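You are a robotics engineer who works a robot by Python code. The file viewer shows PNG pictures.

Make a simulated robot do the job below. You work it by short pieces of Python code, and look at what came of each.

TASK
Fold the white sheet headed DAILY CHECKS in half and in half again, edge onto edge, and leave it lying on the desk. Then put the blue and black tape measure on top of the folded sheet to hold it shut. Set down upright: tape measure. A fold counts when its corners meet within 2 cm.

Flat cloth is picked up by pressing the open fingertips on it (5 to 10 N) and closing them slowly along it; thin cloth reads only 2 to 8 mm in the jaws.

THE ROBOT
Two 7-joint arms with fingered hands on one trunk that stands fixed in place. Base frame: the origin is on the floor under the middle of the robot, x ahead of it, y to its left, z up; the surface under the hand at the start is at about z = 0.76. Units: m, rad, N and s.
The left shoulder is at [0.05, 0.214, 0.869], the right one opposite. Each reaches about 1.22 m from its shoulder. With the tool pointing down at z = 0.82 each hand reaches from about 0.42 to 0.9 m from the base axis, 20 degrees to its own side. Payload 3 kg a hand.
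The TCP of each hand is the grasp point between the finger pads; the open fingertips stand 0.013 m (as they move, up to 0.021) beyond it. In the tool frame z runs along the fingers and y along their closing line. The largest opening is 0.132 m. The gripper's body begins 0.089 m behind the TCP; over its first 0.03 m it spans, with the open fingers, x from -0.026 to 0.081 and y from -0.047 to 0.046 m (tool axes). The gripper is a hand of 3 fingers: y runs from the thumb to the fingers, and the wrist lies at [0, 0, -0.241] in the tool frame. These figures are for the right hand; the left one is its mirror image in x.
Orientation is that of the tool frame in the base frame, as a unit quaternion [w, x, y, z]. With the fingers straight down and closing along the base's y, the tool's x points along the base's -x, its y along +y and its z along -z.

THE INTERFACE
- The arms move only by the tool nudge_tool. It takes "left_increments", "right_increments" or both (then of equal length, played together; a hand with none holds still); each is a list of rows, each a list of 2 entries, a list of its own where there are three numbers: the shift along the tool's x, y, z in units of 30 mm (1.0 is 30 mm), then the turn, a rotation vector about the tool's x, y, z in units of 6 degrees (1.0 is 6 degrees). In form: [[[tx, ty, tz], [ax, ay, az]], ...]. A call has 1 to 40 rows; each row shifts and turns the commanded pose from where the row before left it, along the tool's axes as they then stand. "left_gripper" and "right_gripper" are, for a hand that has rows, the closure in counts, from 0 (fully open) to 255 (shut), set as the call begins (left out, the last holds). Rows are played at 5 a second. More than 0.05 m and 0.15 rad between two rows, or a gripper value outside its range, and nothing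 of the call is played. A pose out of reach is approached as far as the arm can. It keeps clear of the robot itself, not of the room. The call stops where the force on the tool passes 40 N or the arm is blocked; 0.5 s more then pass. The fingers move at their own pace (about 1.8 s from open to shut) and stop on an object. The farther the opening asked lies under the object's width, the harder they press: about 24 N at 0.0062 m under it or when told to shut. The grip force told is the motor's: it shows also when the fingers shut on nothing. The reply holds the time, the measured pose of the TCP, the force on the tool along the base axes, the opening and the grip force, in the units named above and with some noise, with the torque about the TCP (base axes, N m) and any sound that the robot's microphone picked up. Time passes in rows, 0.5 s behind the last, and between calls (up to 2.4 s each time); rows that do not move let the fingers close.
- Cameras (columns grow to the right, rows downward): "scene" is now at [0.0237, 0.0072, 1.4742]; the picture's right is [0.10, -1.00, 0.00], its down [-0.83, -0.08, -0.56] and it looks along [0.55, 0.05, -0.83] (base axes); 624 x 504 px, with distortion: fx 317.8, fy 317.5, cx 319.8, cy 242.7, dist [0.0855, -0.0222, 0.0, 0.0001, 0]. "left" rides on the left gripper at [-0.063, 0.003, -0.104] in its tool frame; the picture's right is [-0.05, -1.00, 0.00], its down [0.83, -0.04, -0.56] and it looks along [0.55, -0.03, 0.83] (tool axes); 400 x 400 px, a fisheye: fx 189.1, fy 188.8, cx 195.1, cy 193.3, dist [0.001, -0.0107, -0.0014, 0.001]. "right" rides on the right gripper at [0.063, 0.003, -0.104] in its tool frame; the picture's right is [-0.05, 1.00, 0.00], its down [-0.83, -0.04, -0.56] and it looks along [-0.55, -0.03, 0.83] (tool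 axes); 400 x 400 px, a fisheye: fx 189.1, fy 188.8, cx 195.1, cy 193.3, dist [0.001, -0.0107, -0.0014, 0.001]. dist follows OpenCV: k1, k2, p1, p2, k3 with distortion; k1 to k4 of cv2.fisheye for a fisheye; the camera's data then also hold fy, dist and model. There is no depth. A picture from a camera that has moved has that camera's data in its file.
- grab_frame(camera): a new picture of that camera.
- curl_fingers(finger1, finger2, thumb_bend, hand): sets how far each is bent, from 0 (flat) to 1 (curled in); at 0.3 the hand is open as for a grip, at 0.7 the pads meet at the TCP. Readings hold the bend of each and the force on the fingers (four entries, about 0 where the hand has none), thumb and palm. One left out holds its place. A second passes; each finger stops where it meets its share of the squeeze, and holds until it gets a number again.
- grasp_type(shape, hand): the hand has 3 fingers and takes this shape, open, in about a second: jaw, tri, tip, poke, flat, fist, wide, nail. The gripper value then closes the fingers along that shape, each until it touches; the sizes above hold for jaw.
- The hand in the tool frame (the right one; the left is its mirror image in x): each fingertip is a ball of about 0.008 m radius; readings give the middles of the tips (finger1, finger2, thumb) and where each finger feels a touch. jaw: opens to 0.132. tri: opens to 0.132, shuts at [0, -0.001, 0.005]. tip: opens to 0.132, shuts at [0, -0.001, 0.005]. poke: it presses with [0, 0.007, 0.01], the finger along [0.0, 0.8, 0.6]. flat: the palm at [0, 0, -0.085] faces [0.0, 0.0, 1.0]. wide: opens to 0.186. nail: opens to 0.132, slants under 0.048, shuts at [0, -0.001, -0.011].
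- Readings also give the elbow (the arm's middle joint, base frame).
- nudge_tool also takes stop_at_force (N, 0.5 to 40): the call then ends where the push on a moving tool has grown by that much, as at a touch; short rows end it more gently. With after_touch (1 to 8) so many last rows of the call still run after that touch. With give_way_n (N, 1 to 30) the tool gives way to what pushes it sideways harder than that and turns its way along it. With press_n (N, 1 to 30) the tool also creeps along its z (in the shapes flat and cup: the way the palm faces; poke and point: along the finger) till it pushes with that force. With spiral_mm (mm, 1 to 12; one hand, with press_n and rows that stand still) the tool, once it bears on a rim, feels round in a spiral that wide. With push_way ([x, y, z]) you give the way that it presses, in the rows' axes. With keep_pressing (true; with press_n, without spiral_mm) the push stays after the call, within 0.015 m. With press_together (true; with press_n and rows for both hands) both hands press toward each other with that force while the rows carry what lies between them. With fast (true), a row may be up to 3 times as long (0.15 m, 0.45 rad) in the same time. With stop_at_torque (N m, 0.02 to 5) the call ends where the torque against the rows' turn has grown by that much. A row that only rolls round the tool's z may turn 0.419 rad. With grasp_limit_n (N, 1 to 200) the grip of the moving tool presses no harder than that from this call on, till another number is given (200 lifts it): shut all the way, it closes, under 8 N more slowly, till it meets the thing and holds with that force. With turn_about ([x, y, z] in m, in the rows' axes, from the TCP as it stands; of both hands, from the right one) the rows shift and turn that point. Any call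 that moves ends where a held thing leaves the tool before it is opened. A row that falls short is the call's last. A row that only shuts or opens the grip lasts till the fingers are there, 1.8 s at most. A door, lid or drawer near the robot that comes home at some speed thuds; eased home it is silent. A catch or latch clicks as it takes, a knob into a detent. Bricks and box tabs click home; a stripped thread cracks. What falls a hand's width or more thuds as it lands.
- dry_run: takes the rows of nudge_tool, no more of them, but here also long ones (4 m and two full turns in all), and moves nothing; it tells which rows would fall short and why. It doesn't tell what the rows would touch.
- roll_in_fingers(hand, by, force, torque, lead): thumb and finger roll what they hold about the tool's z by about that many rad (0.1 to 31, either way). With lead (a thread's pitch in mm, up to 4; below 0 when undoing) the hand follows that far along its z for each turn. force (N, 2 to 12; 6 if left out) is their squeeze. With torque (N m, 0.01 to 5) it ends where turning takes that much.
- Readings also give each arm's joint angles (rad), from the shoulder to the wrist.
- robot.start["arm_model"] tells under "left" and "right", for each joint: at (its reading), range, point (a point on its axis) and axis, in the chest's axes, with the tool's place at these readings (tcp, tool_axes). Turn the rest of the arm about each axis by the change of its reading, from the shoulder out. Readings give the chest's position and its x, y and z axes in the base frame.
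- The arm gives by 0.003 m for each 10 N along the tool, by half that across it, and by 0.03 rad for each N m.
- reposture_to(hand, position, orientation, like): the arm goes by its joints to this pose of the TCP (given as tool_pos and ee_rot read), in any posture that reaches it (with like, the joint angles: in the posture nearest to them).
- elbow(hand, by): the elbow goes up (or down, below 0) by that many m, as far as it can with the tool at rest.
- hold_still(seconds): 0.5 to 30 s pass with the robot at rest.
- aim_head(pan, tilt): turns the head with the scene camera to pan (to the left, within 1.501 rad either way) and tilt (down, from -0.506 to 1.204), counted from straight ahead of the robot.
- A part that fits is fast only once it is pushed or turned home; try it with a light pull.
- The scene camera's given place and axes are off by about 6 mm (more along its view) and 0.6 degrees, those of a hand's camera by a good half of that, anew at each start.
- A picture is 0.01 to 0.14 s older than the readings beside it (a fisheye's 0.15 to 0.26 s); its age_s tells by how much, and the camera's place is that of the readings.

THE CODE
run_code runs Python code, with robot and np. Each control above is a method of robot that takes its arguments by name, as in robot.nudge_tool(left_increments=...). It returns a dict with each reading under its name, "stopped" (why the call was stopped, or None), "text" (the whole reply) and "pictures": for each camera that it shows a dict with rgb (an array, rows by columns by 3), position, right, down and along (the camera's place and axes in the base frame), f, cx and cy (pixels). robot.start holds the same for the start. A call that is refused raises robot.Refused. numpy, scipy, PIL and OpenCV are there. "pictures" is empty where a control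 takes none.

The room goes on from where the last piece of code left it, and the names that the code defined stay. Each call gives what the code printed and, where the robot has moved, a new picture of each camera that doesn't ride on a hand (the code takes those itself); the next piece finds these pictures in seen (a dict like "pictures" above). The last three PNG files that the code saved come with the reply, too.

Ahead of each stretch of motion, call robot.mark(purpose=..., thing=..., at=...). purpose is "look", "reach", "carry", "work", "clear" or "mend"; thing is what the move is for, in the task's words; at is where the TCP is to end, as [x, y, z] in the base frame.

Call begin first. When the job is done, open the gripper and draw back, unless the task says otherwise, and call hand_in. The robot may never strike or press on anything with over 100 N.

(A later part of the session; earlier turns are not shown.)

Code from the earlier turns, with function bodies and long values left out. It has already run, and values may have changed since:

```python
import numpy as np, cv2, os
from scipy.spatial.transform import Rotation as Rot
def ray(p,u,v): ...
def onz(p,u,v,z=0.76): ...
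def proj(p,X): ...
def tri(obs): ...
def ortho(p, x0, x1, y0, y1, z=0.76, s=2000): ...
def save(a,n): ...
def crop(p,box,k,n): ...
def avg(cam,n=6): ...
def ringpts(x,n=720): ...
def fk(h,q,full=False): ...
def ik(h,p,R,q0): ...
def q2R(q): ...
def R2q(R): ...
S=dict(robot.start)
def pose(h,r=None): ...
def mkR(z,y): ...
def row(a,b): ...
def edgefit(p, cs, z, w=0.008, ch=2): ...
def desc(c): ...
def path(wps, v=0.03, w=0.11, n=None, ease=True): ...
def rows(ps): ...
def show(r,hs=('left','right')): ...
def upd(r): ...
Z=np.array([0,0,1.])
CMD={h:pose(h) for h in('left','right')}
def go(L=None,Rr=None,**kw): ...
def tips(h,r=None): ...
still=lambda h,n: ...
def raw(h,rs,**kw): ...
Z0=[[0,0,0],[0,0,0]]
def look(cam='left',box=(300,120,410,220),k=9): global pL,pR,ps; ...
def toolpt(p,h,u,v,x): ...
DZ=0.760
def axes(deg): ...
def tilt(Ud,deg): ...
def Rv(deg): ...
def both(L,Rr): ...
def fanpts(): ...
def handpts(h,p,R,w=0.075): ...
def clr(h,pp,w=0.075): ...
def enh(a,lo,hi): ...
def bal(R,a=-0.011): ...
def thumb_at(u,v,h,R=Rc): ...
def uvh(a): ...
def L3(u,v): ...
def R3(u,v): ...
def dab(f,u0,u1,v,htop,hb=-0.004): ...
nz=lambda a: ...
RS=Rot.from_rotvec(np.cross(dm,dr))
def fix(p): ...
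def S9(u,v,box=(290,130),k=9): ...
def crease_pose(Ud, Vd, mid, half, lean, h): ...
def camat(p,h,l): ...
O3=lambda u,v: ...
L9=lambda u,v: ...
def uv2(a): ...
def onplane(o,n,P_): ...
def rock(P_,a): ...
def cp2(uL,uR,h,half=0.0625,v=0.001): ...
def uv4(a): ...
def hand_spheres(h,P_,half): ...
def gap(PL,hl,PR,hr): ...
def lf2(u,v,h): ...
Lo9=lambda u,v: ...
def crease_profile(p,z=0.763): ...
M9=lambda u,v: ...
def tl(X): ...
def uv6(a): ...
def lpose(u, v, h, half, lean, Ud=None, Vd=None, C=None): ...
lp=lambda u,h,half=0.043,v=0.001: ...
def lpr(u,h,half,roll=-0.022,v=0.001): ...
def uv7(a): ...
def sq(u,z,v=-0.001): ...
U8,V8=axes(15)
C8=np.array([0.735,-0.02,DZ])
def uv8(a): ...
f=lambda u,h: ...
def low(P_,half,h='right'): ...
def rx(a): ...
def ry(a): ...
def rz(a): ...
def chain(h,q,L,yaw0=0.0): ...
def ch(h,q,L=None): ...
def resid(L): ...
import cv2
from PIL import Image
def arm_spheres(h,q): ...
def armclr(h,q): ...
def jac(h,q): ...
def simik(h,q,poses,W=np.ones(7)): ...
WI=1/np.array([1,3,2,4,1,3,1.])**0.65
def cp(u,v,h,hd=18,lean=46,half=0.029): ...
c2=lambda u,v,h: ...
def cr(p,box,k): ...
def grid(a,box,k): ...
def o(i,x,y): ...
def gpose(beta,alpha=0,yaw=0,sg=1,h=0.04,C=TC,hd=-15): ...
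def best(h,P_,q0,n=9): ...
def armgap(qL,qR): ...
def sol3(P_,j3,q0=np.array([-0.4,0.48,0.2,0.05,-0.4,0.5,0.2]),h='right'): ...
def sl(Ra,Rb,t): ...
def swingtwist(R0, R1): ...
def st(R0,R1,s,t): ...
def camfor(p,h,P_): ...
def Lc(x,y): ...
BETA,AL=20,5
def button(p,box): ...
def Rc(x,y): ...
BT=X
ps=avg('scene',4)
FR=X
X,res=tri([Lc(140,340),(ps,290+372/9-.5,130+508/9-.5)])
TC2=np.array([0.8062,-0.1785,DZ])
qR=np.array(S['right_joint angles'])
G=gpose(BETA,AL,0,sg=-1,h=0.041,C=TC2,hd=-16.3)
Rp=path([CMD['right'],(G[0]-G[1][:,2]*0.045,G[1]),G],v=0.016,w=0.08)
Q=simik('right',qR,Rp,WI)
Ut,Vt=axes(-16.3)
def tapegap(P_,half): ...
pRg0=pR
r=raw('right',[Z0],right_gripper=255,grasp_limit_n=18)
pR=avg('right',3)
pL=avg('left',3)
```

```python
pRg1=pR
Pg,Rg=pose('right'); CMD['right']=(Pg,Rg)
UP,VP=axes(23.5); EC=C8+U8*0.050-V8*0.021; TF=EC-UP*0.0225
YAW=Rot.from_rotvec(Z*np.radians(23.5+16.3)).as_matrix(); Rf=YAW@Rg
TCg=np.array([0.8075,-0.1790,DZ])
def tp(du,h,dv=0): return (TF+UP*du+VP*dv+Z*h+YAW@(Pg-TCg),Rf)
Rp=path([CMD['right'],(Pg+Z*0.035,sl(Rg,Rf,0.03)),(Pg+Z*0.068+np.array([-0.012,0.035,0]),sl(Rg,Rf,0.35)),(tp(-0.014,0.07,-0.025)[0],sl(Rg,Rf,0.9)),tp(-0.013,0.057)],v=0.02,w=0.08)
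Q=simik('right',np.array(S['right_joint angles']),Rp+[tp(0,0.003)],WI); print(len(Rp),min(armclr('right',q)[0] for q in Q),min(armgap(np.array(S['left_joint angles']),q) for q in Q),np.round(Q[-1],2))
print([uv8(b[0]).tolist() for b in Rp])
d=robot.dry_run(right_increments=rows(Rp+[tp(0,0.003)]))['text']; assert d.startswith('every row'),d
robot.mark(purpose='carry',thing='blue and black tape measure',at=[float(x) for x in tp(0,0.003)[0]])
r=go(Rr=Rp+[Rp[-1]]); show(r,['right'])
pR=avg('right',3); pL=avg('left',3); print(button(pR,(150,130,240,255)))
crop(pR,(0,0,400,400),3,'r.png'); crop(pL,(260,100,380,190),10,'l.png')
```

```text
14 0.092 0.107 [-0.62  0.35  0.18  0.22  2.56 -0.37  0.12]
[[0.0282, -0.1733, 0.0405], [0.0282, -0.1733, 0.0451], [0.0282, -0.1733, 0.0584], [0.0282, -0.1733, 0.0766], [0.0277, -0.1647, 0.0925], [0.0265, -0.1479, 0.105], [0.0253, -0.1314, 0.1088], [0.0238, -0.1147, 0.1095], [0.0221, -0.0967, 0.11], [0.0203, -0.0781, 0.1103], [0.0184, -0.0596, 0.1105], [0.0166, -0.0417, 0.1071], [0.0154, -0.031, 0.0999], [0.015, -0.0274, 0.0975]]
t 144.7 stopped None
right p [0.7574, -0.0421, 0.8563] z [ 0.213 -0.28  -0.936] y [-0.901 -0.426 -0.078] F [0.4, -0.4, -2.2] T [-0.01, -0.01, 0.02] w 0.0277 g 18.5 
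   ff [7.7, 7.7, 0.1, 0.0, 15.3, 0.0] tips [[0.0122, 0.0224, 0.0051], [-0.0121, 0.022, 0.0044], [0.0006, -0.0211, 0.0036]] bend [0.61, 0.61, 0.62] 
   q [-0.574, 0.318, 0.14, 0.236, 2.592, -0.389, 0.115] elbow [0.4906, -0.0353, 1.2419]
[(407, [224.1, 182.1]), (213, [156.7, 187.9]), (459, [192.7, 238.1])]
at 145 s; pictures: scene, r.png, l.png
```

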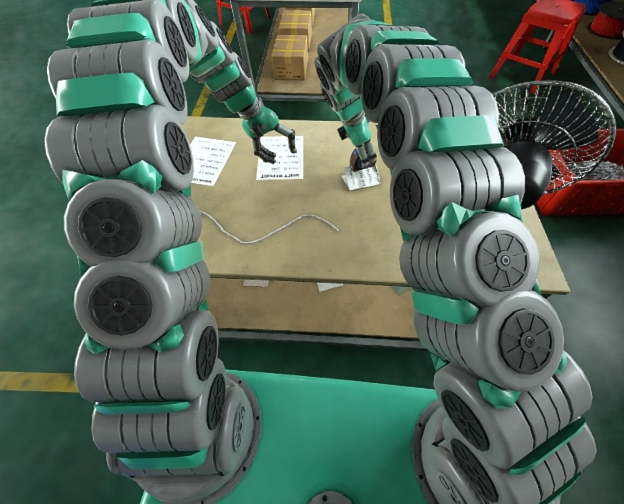

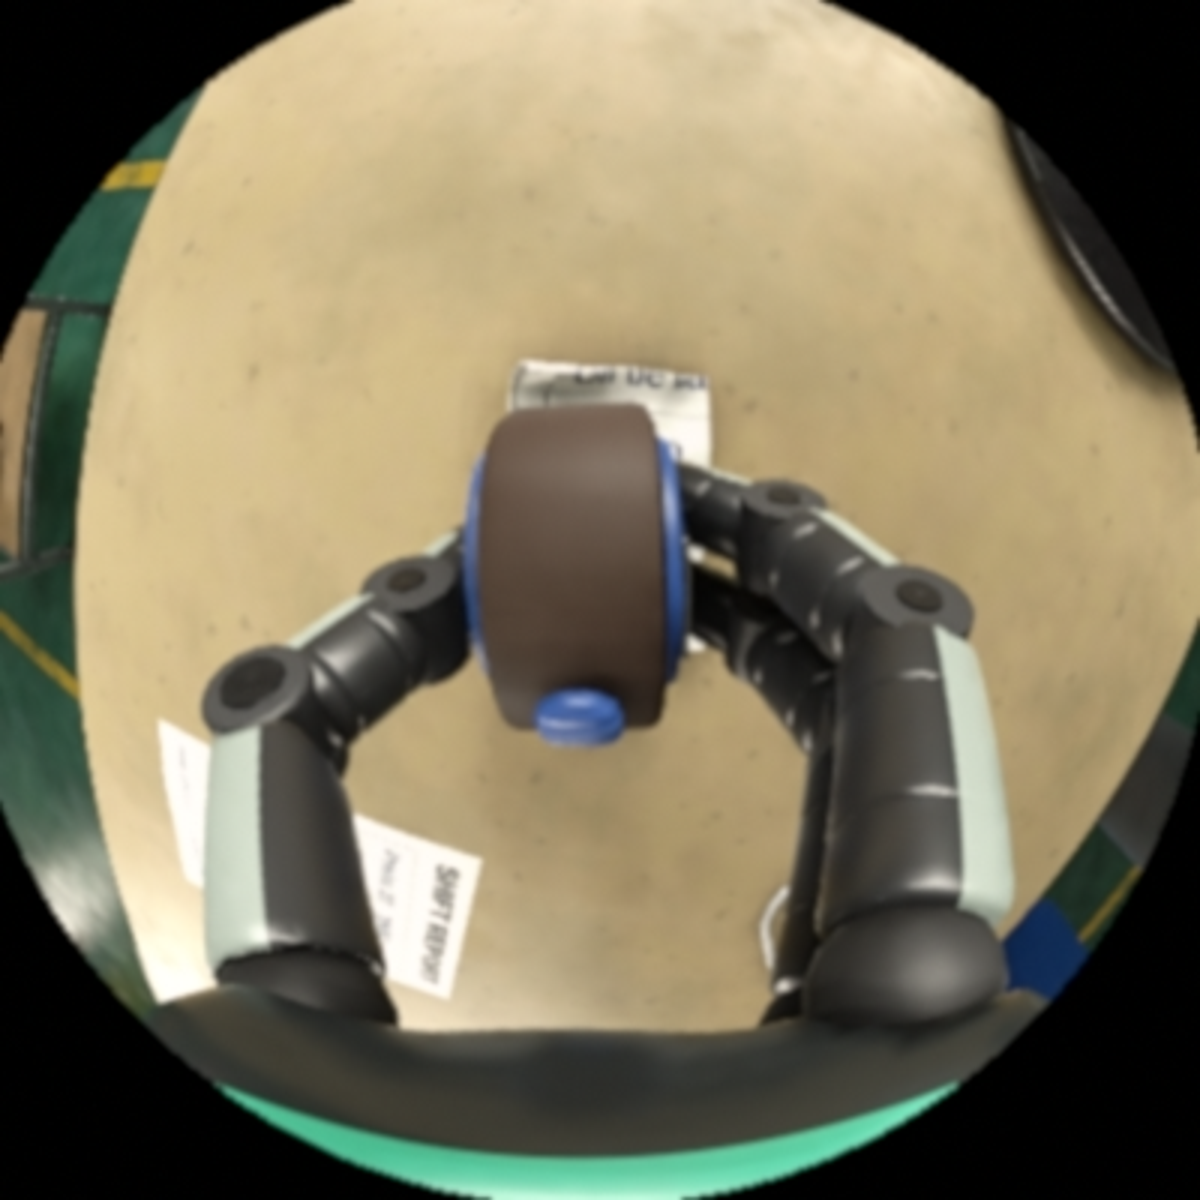

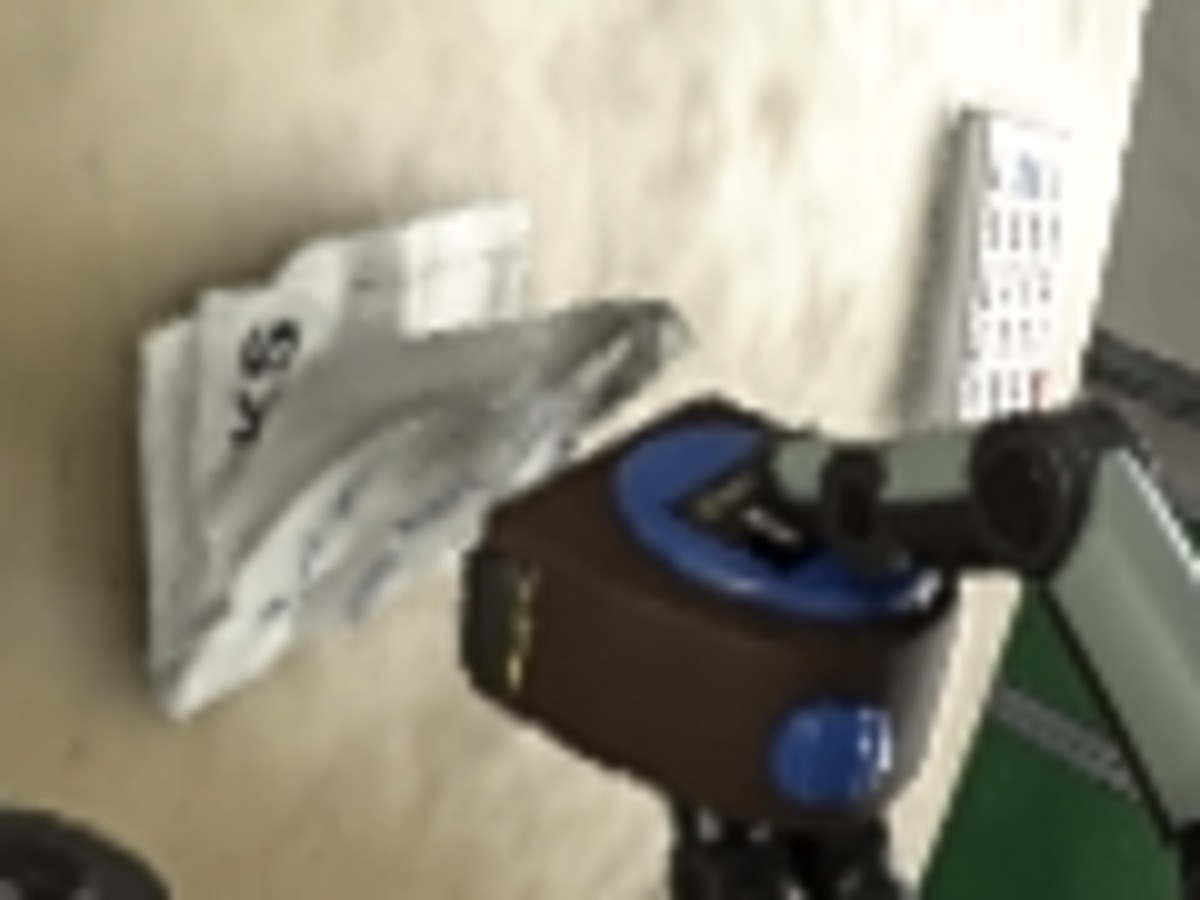

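```python
def tframe():
    p,R=pose('right'); D=R@Rg.T; Ut,Vt=axes(-16.3); return p+D@(TCg-Pg),D@np.stack([Ut,Vt,Z],1)
c,A=tframe(); print(uv8(c))
X,res=tri([Lc(832,755),(pR,192.7,238.1)]); print('button in tape frame',np.round(A.T@(X-c),4),res,'before',np.round(np.stack([*axes(-16.3),Z])@(BT-TCg),4))
a=np.array(Image.open('l.png'))
def toL(X): return np.round((proj(pL,X)-np.array([260,100])+.5)*10).astype(np.int32)
for col,t in(((255,0,0),0),((0,255,0),-4)):
    Rt=ry(np.radians(t)); f=lambda x: c+A@(Rt@(np.array(x)-[0,0,0.037])+[0,0,0.037])
    cv2.polylines(a,[toL([f((su*0.016,sv*0.034,0)) for su,sv in((1,1),(1,-1),(-1,-1),(-1,1))])],True,col,1)
    cv2.polylines(a,[toL([f((su*0.016,0.034,z)) for su,z in((1,0),(1,0.045),(-1,0.045),(-1,0))])],True,col,1)
Image.fromarray(a).save('l.png')
print('packet right end',[uv8(onz(*R3(*a_),DZ+h_)) for a_,h_ in(((521,361),0.043),((707,372),0.004),((700,652),0.004))])
```

```text
[ 0.0158 -0.026   0.0558]
button in tape frame [0.0012 0.0267 0.0608] [0.0007 0.0007] before [0.0002 0.0249 0.0593]
packet right end [array([ 0.0481, -0.0733,  0.043 ]), array([-0.0122, -0.0828,  0.004 ]), array([-0.0271,  0.0245,  0.004 ])]
at 145 s; pictures: l.png
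```

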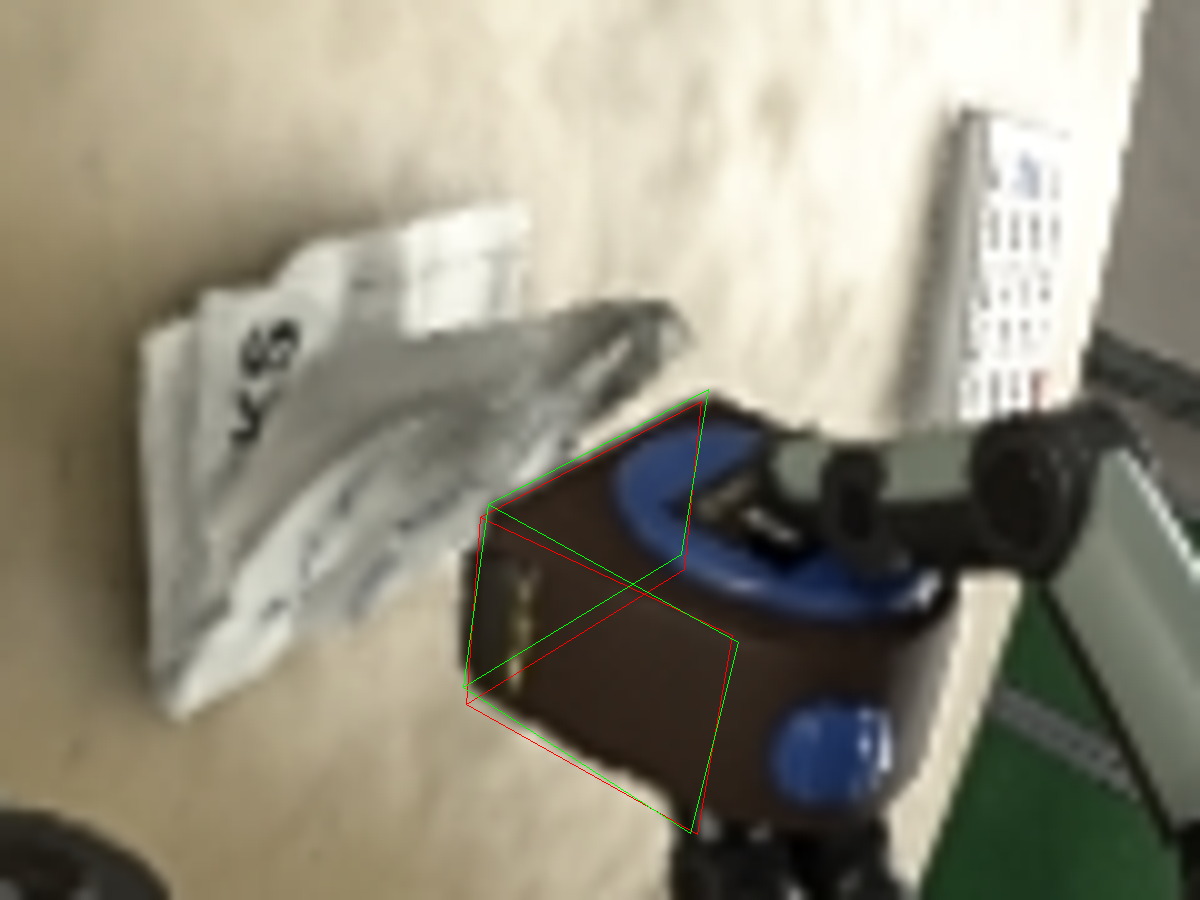

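```python
def tp2(du,h,t=2.5,dv=0):
    p,R=tp(du,h,dv); Rt=Rot.from_rotvec(VP*np.radians(t)).as_matrix(); return (p,Rt@R)
Rp=path([CMD['right'],tp2(-0.0115,0.040,1.5),tp2(-0.005,0.026),tp2(-0.0015,0.015),tp2(-0.0005,0.009)],n=9)
d=robot.dry_run(right_increments=rows(Rp+[tp2(0,0.001)]))['text']; assert d.startswith('every row'),d
r=go(Rr=Rp+[Rp[-1]]); show(r,['right']); print(uv8(tframe()[0]))
pR=avg('right',3); pL=avg('left',3); print(button(pR,(150,130,240,255)))
crop(pR,(0,0,400,400),3,'r.png'); crop(pL,(260,100,380,190),10,'l.png'); ps=avg('scene',3); crop(ps,(325,140,400,205),12,'s.png')
```

```text
t 147.0 stopped None
right p [0.7684, -0.038, 0.8111] z [ 0.175 -0.299 -0.938] y [-0.905 -0.423 -0.034] F [-0.7, 0.5, -2.4] T [-0.01, 0.02, 0.01] w 0.0278 g 17.9 
   ff [7.6, 8.5, 0.0, 0.0, 16.0, 0.0] tips [[0.0122, 0.0224, 0.0051], [-0.0121, 0.022, 0.0044], [0.0006, -0.0211, 0.0036]] bend [0.61, 0.62, 0.62] 
   q [-0.595, 0.361, 0.152, 0.204, 2.615, -0.398, 0.079] elbow [0.5072, -0.0191, 1.2001]
[ 0.0258 -0.0252  0.0106]
[(423, [223.9, 182.7]), (202, [156.6, 186.6]), (474, [192.6, 238.4])]
at 147 s; pictures: scene, r.png, l.png, s.png
```

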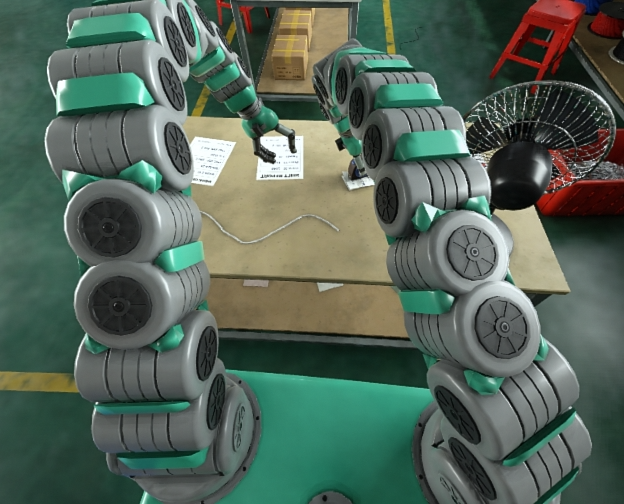

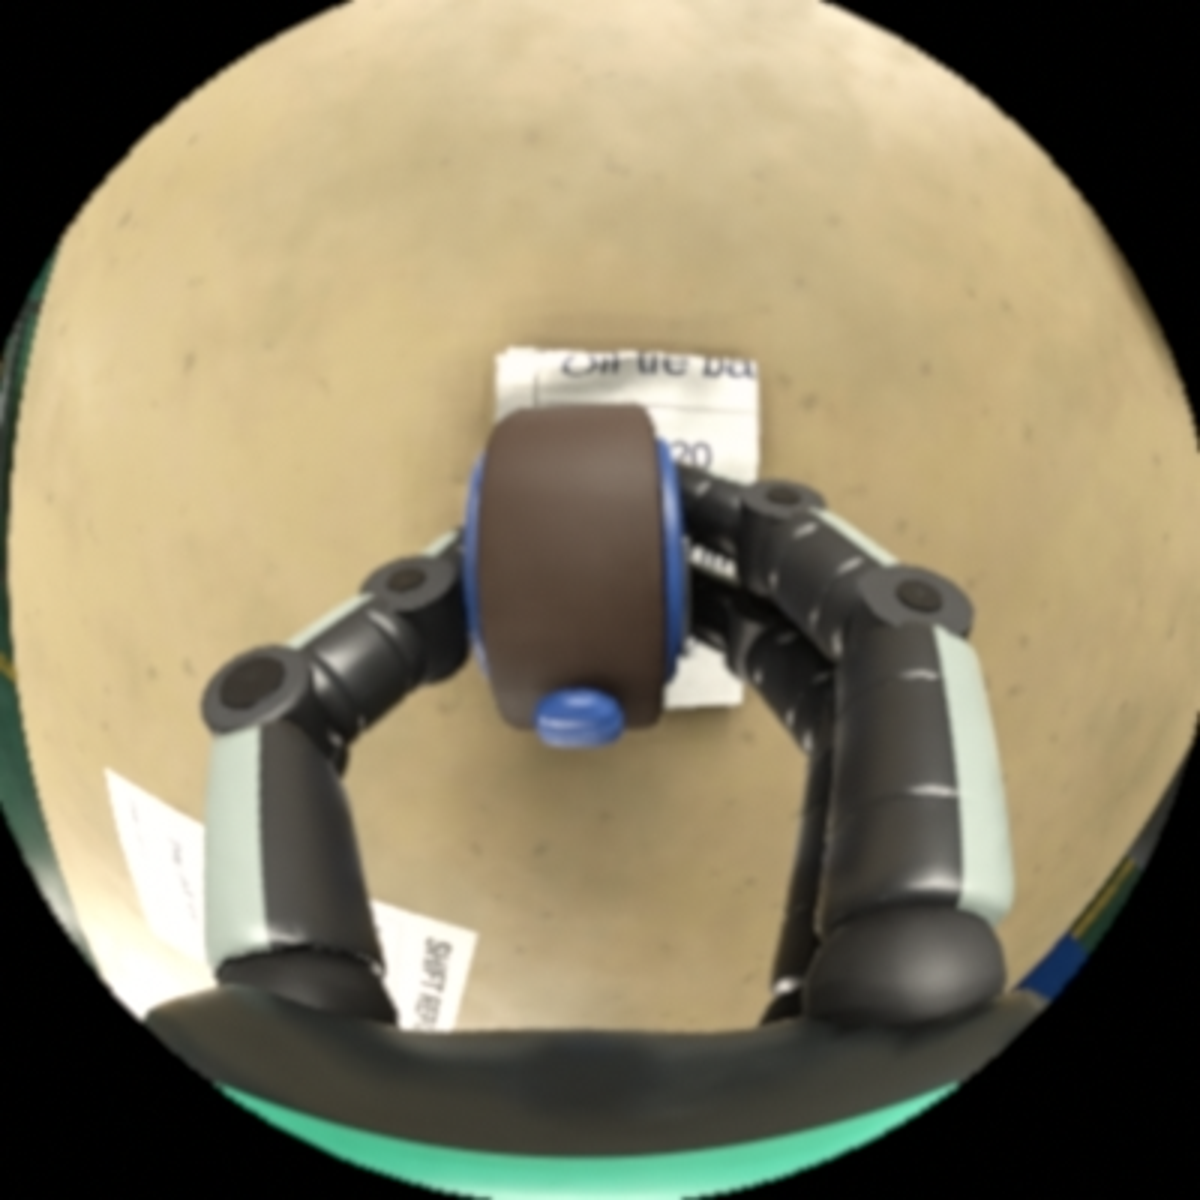

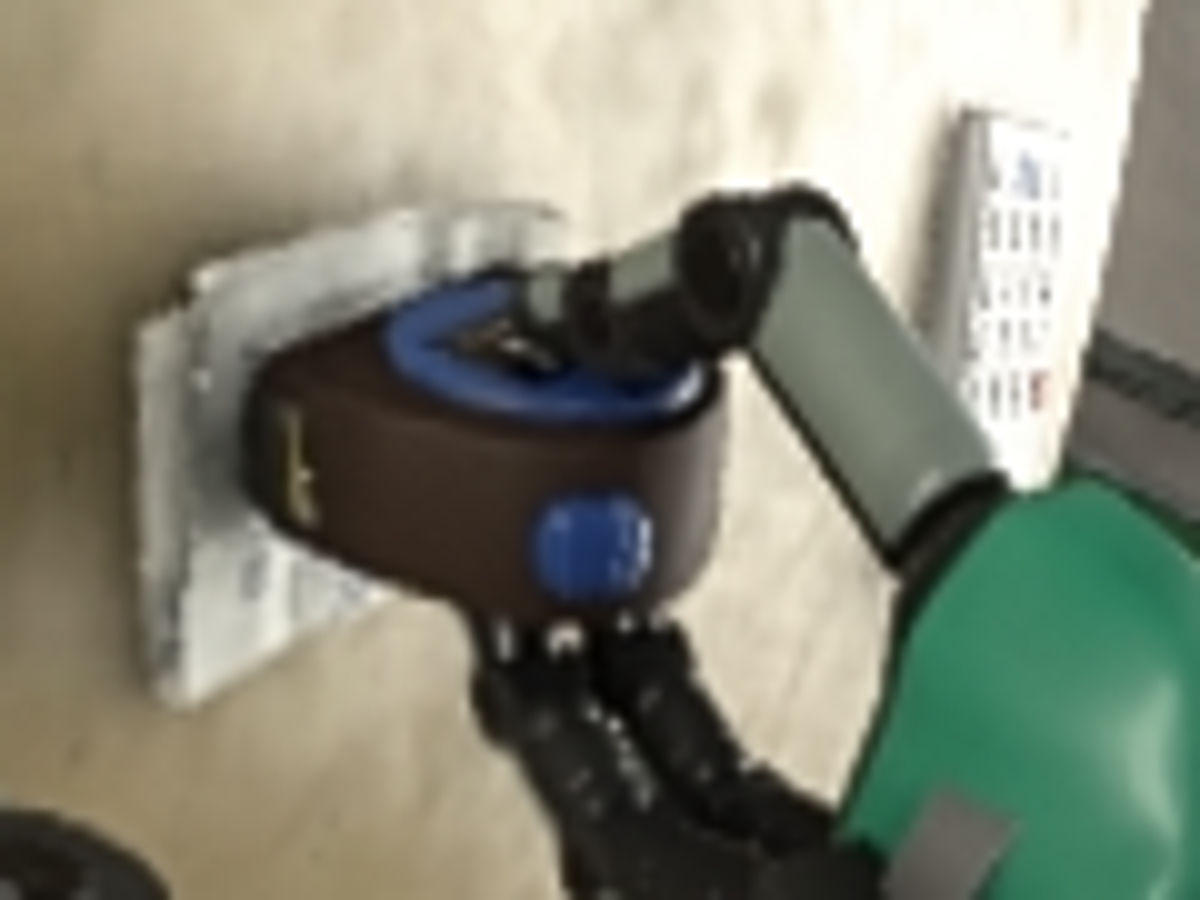

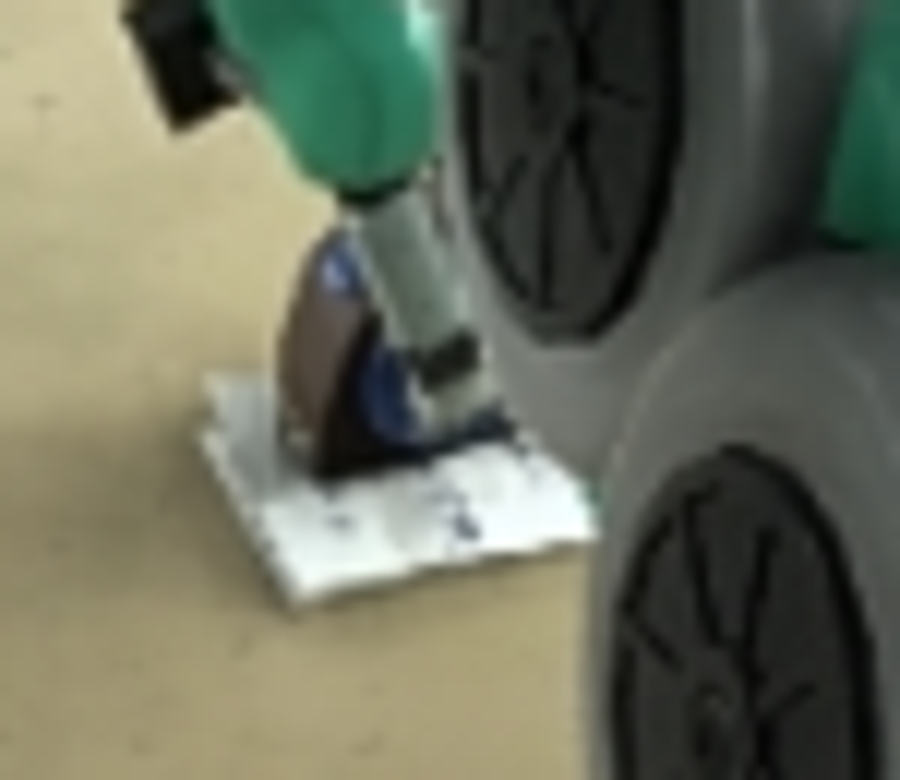

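```python
Rp=[CMD['right']]+[tp2(0,h) for h in(0.006,0.004,0.0025,0.001,0.0,-0.001)]
r=go(Rr=Rp,stop_at_force=5); show(r,['right']); print(uv8(tframe()[0]))
pR=avg('right',3); pL=avg('left',3); print(button(pR,(150,130,240,255)))
crop(pR,(0,0,400,400),3,'r.png'); crop(pL,(260,100,380,190),10,'l.png'); ps=avg('scene',3); crop(ps,(325,140,400,205),12,'s.png')
```

```text
t 148.8 stopped stopped in row 6 (right hand): the force on the tool changed by as much as was asked; the commanded pose now lies on the row's line, as far along as the tool got
right p [0.769, -0.0362, 0.8024] z [ 0.175 -0.299 -0.938] y [-0.905 -0.423 -0.034] F [0.5, 0.1, -1.0] T [-0.01, -0.03, 0.0] w 0.0278 g 17.5 
   ff [7.5, 9.0, 0.0, 0.1, 16.7, 0.0] tips [[0.0122, 0.0224, 0.0051], [-0.0121, 0.022, 0.0044], [0.0006, -0.0211, 0.0036]] bend [0.62, 0.62, 0.62] 
   q [-0.599, 0.365, 0.154, 0.204, 2.615, -0.394, 0.082] elbow [0.5085, -0.0156, 1.1925]
[ 0.0268 -0.0236  0.0019]
[(435, [223.7, 182.7]), (197, [156.3, 186.8]), (481, [192.3, 238.3])]
at 149 s; pictures: scene, r.png, l.png, s.png
```

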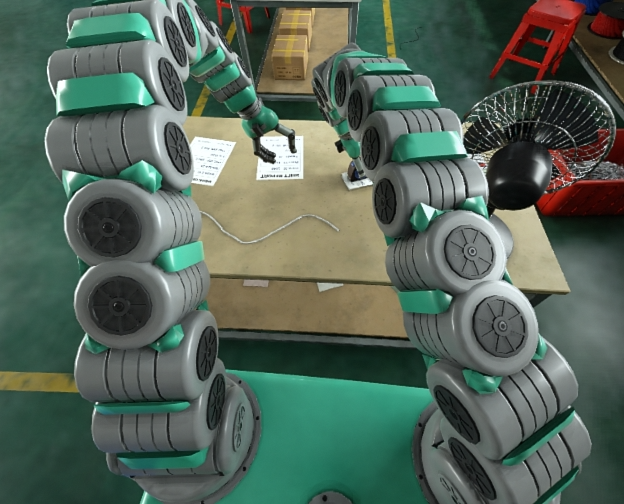

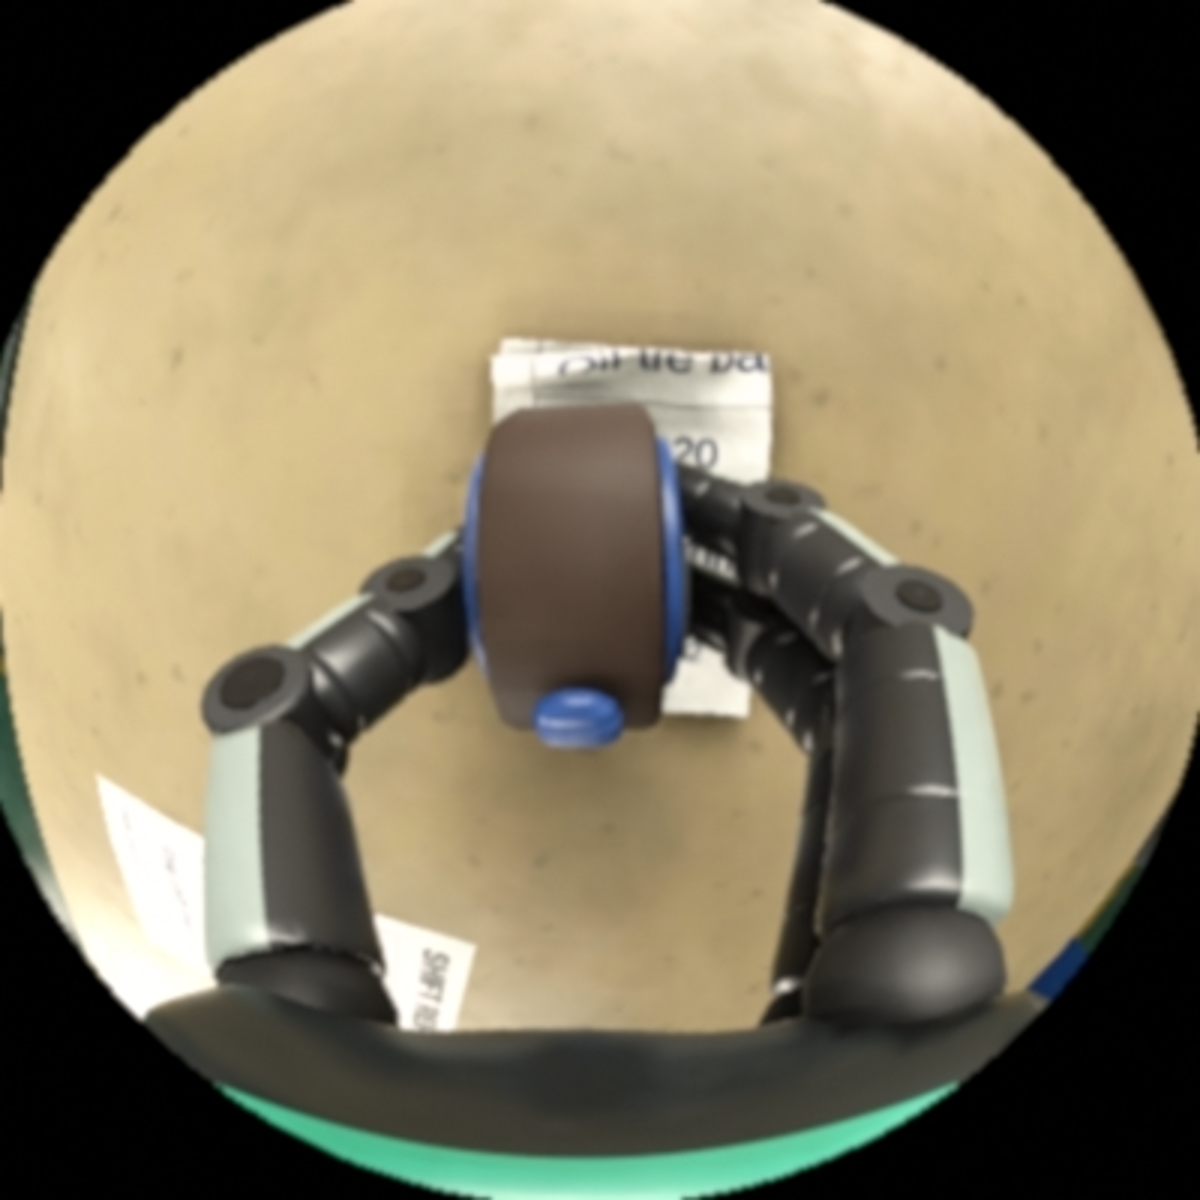

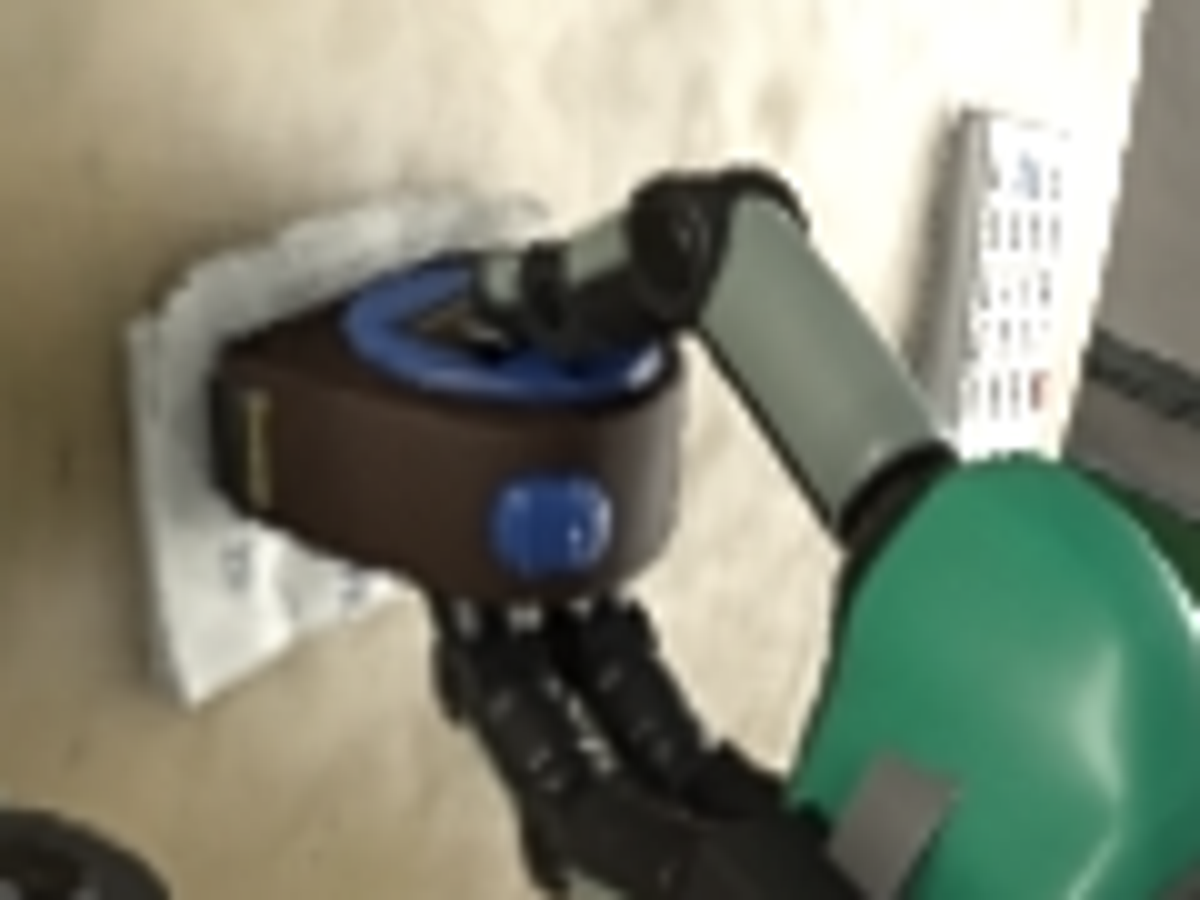

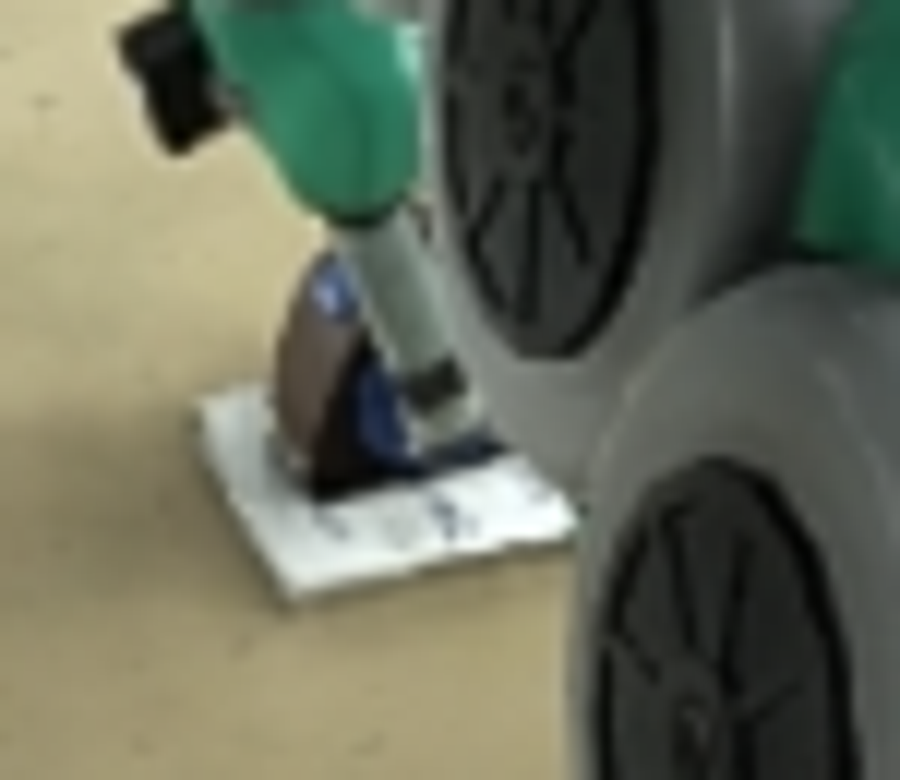

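```python
p0,R0=CMD['right']; p1=p0-R0[:,2]*0.085+Z*0.005
Rp=[CMD['right']]*4+path([CMD['right'],(p1,R0)],n=6)[1:]
d=robot.dry_run(right_increments=rows(Rp))['text']; assert d.startswith('every row'),d
robot.mark(purpose='clear',thing='blue and black tape measure',at=[float(x) for x in p1])
r=go(Rr=Rp+[Rp[-1]],right_gripper=80); show(r,['right']); print([l for l in r['text'].split('\n') if 'sound' in l or 'hear' in l])
pR=avg('right',4); pL=avg('left',4)
crop(pR,(130,90,290,250),7,'r.png'); crop(pL,(260,100,380,190),10,'l.png'); ps=avg('scene',3); crop(ps,(325,140,400,205),12,'s.png')
```

```text
t 152.4 stopped None
right p [0.7529, -0.0126, 0.886] z [ 0.177 -0.297 -0.938] y [-0.904 -0.426 -0.035] F [-0.5, -0.5, -0.8] T [0.01, 0.0, 0.01] w 0.0884 g 0.1 
   ff [0.1, 0.0, 0.0, 0.1, 0.0, 0.1] tips [[0.0126, 0.0531, 0.0055], [-0.0116, 0.053, 0.0063], [-0.0004, -0.0538, 0.0032]] bend [0.43, 0.43, 0.44] 
   q [-0.634, 0.33, 0.141, 0.19, 2.623, -0.449, 0.07] elbow [0.4849, -0.0068, 1.2473]
[]
at 152 s; pictures: scene, r.png, l.png, s.png
```

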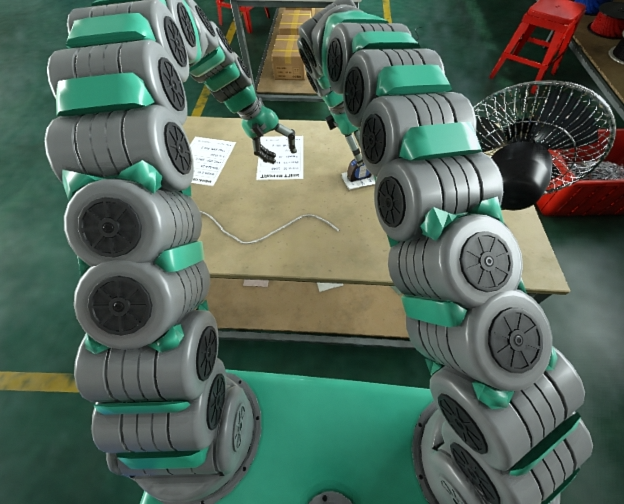

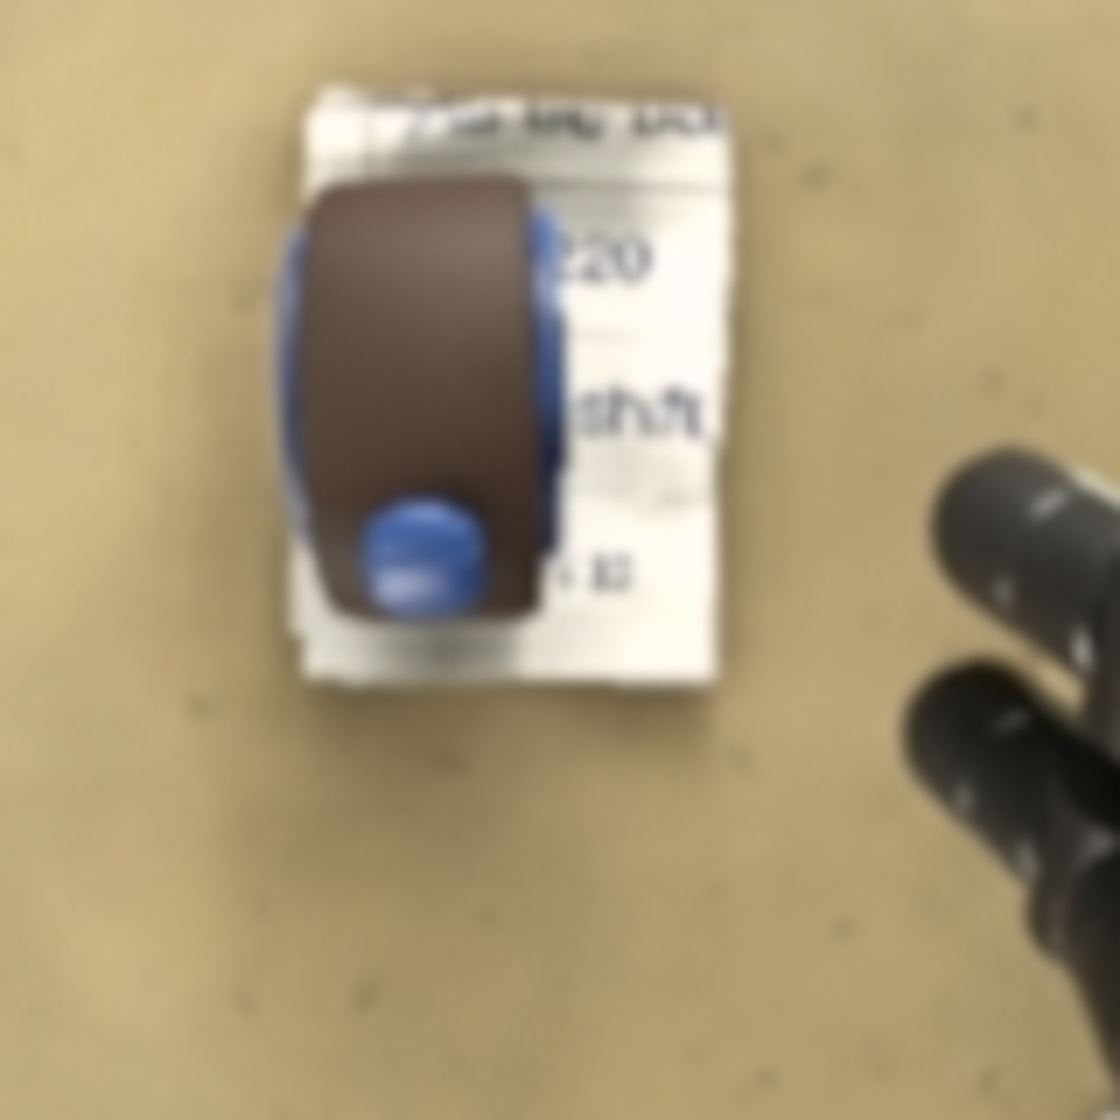

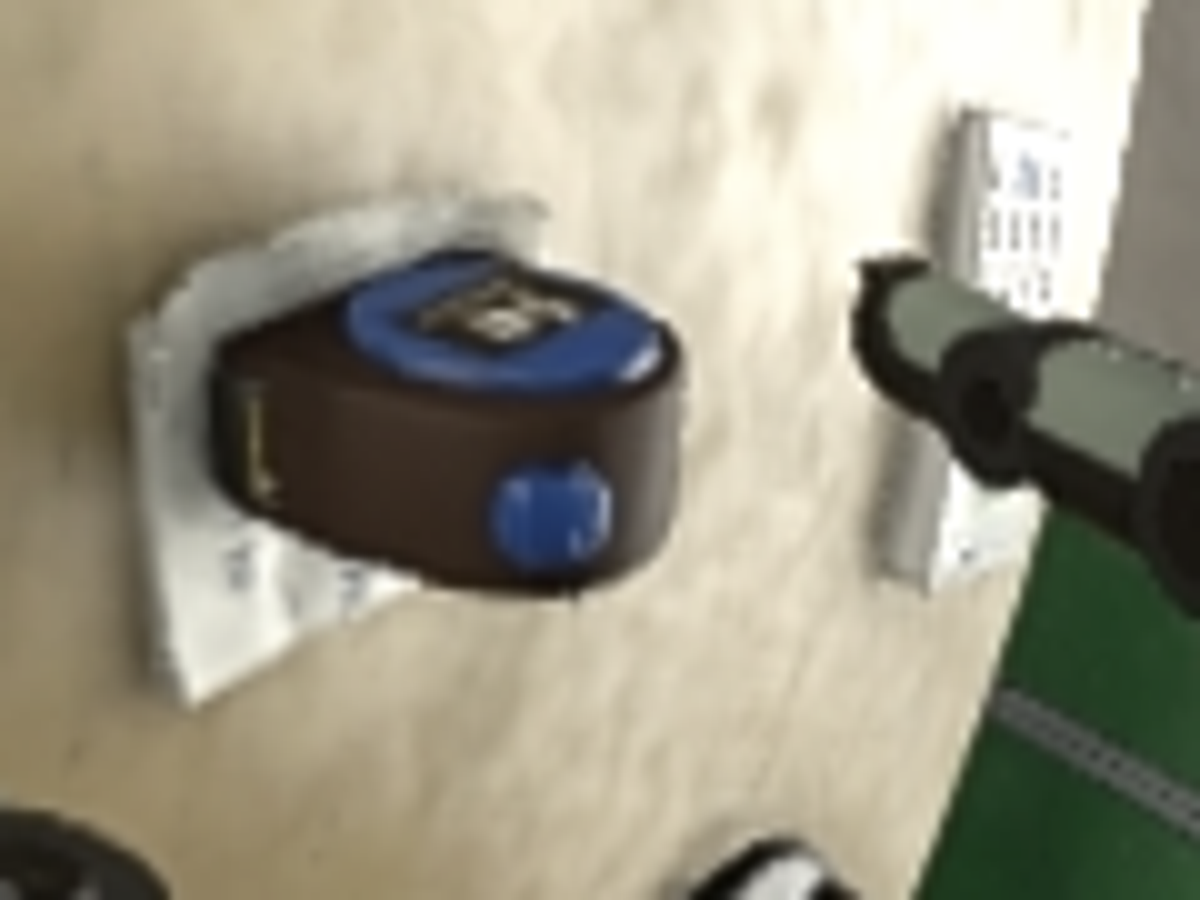

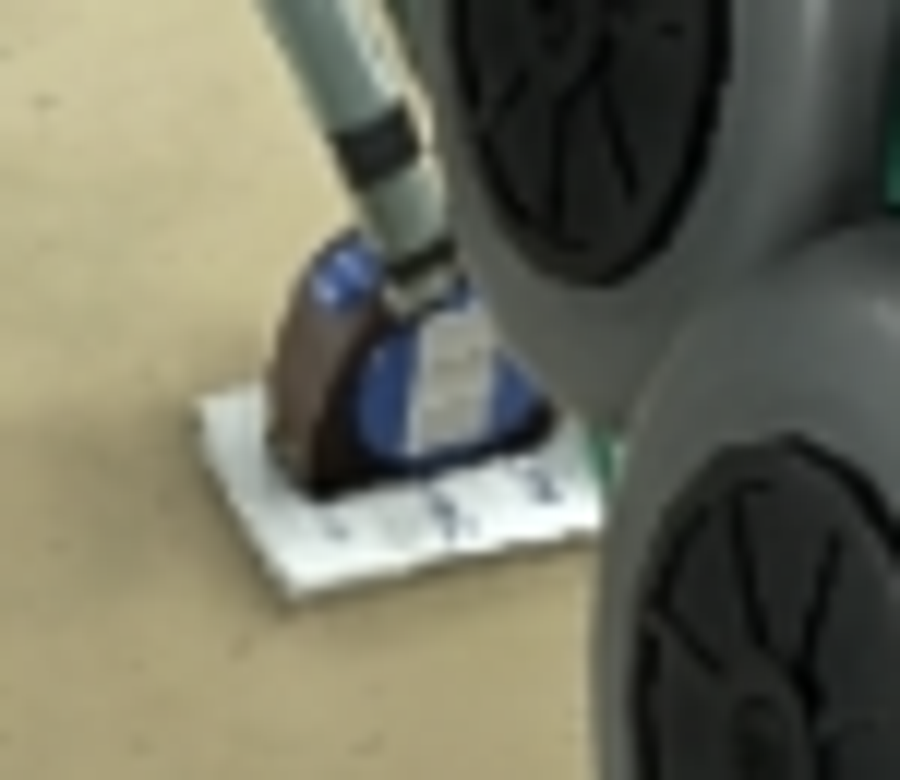

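```python
def Rc(x,y): return (pR,130+x/7-.5,90+y/7-.5)
K={}
for nm,a,b in(('top right',(548,210),(305,112)),('bottom right',(518,196),(328,88)),('top left',(128,325),(303,680)),('inner left',(190,272),(290,635)),('hinge left',(193,708),(717,686)),('button',(552,515),(424,555))):
    X,res=tri([Lc(*a),Rc(*b)]); K[nm]=X; print(nm,uv8(X),res)
K['hinge right']=onz(*Rc(728,103),DZ+0.005); K['bottom left']=onz(*Rc(345,690),DZ+0.001)
D=lambda a,b: round(float(np.linalg.norm(K[a]-K[b]))*1000,1)
print('right pair',D('top right','bottom right'),'left top-inner',D('top left','inner left'),'left top-bottom',D('top left','bottom left'),'inner-bottom',D('inner left','bottom left'))
print('size',D('top left','top right'),D('hinge left','hinge right'),D('top left','hinge left'),D('top right','hinge right'))
base=[onz(*Lc(*a),DZ+0.003) for a in((215,345),(218,495),(452,250))]; print([uv8(b) for b in base])
mid=(base[1]+base[2])/2; d=K['button']-mid; print('button over base centre',np.round([d@UP,d@VP,d[2]],4))
```

```text
top right [ 0.0601 -0.0691  0.0129] [0.0019 0.0019]
bottom right [ 0.0592 -0.0768  0.0006] [0.0015 0.0015]
top left [0.048  0.0351 0.005 ] [0.0034 0.0034]
inner left [0.0534 0.0254 0.0074] [0.0008 0.0008]
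hinge left [-0.0225  0.022   0.0124] [0.0018 0.0018]
button [0.0278 0.0006 0.0627] [0.0001 0.0001]
right pair 14.5 left top-inner 11.3 left top-bottom 6.0 inner-bottom 15.5
size 105.2 105.9 72.1 74.0
[array([0.0384, 0.0141, 0.003 ]), array([0.012 , 0.0104, 0.003 ]), array([ 0.0494, -0.051 ,  0.003 ])]
button over base centre [0.0002 0.0211 0.0597]
at 152 s; pictures: none, as the robot has not moved
```

```python
pRf,pLf=pR,pL; b0=button(pL,(295,135,335,170))
CMD['right']=pose('right'); CMD['left']=pose('left')
pe=np.array([0.675,-0.065,0.935]); Re=Rot.from_rotvec(-VP*np.radians(10)).as_matrix()@CMD['right'][1]
Rp=path([CMD['right'],(CMD['right'][0]+np.array([-0.022,-0.008,0.03]),sl(CMD['right'][1],Re,0.35)),(pe,Re)],n=8)
Lp=path([CMD['left'],(np.array([0.695,0.205,0.895]),CMD['left'][1])],n=8)
Q=simik('right',np.array(S['right_joint angles']),Rp,WI); QL=simik('left',np.array(S['left_joint angles']),Lp,WI)
print(min(armclr('right',q)[0] for q in Q),min(armgap(a,b) for a,b in zip(QL,Q)),[low(b,0.075) for b in Rp],[low(b,0.075,'left') for b in Lp],[gap(a,0.075,b,0.075) for a,b in zip(Lp,Rp)])
d=robot.dry_run(**both(Lp,Rp))['text']; assert d.startswith('every row'),d
assert min(armclr('right',q)[0] for q in Q)>0.05
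robot.mark(purpose='clear',thing='blue and black tape measure',at=[float(x) for x in pe])
r=go(L=Lp+[Lp[-1]],Rr=Rp+[Rp[-1]],left_gripper=0,right_gripper=0); show(r)
r=upd(robot.hold_still(seconds=2.0)); print([l for l in r['text'].split('\n') if 'sound' in l or 'hear' in l])
pR=avg('right',6); pL=avg('left',6); ps=avg('scene',4)
def around(p,X,w,k,n):
    c=np.round(proj(p,X)[0]).astype(int); b=(int(c[0]-w),int(c[1]-w),int(c[0]+w),int(c[1]+w)); crop(p,b,k,n); return b
Xc=TF+Z*0.015-UP*0.012
bR=around(pR,Xc,55,10,'r.png'); bL=around(pL,Xc,45,12,'l.png'); bS=around(ps,Xc,36,12,'s.png'); print(bR,bL,bS)
```

```text
0.133 0.11 [0.107, 0.111, 0.121, 0.132, 0.138, 0.142, 0.144, 0.144, 0.144] [0.064, 0.066, 0.069, 0.074, 0.079, 0.084, 0.089, 0.092, 0.093] [0.083, 0.085, 0.094, 0.107, 0.118, 0.128, 0.141, 0.15, 0.153]
t 154.3 stopped None
left p [0.6956, 0.2055, 0.8934] z [ 0.114 -0.38  -0.918] y [-0.089  0.916 -0.39 ] F [0.5, 0.3, -0.2] T [0.01, 0.01, 0.0] w 0.1306 g 0.0 
   ff [0.0, 0.0, 0.1, 0.0, 0.1, 0.0] tips [[-0.0124, 0.0732, 0.0051], [0.0126, 0.0744, 0.0046], [0.0, -0.0755, 0.0033]] bend [0.3, 0.3, 0.31] 
   q [0.11, 0.239, 0.073, 0.335, 0.34, 0.354, 1.309] elbow [0.4587, 0.3023, 1.3033]
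right p [0.675, -0.064, 0.9355] z [ 0.326 -0.235 -0.916] y [-0.886 -0.415 -0.209] F [0.5, 0.4, -0.4] T [0.01, 0.01, -0.01] w 0.1317 g 0.1 
   ff [0.0, 0.0, 0.0, 0.1, 0.0, 0.1] tips [[0.0115, 0.0742, 0.0049], [-0.012, 0.0739, 0.0053], [-0.0005, -0.075, 0.0042]] bend [0.3, 0.3, 0.29] 
   q [-0.592, 0.18, 0.183, 0.377, 2.327, -0.328, 0.407] elbow [0.4017, -0.0929, 1.3394]
[]
(110, 102, 220, 212) (253, 75, 343, 165) (322, 137, 394, 209)
at 156 s; pictures: scene, r.png, l.png, s.png
```

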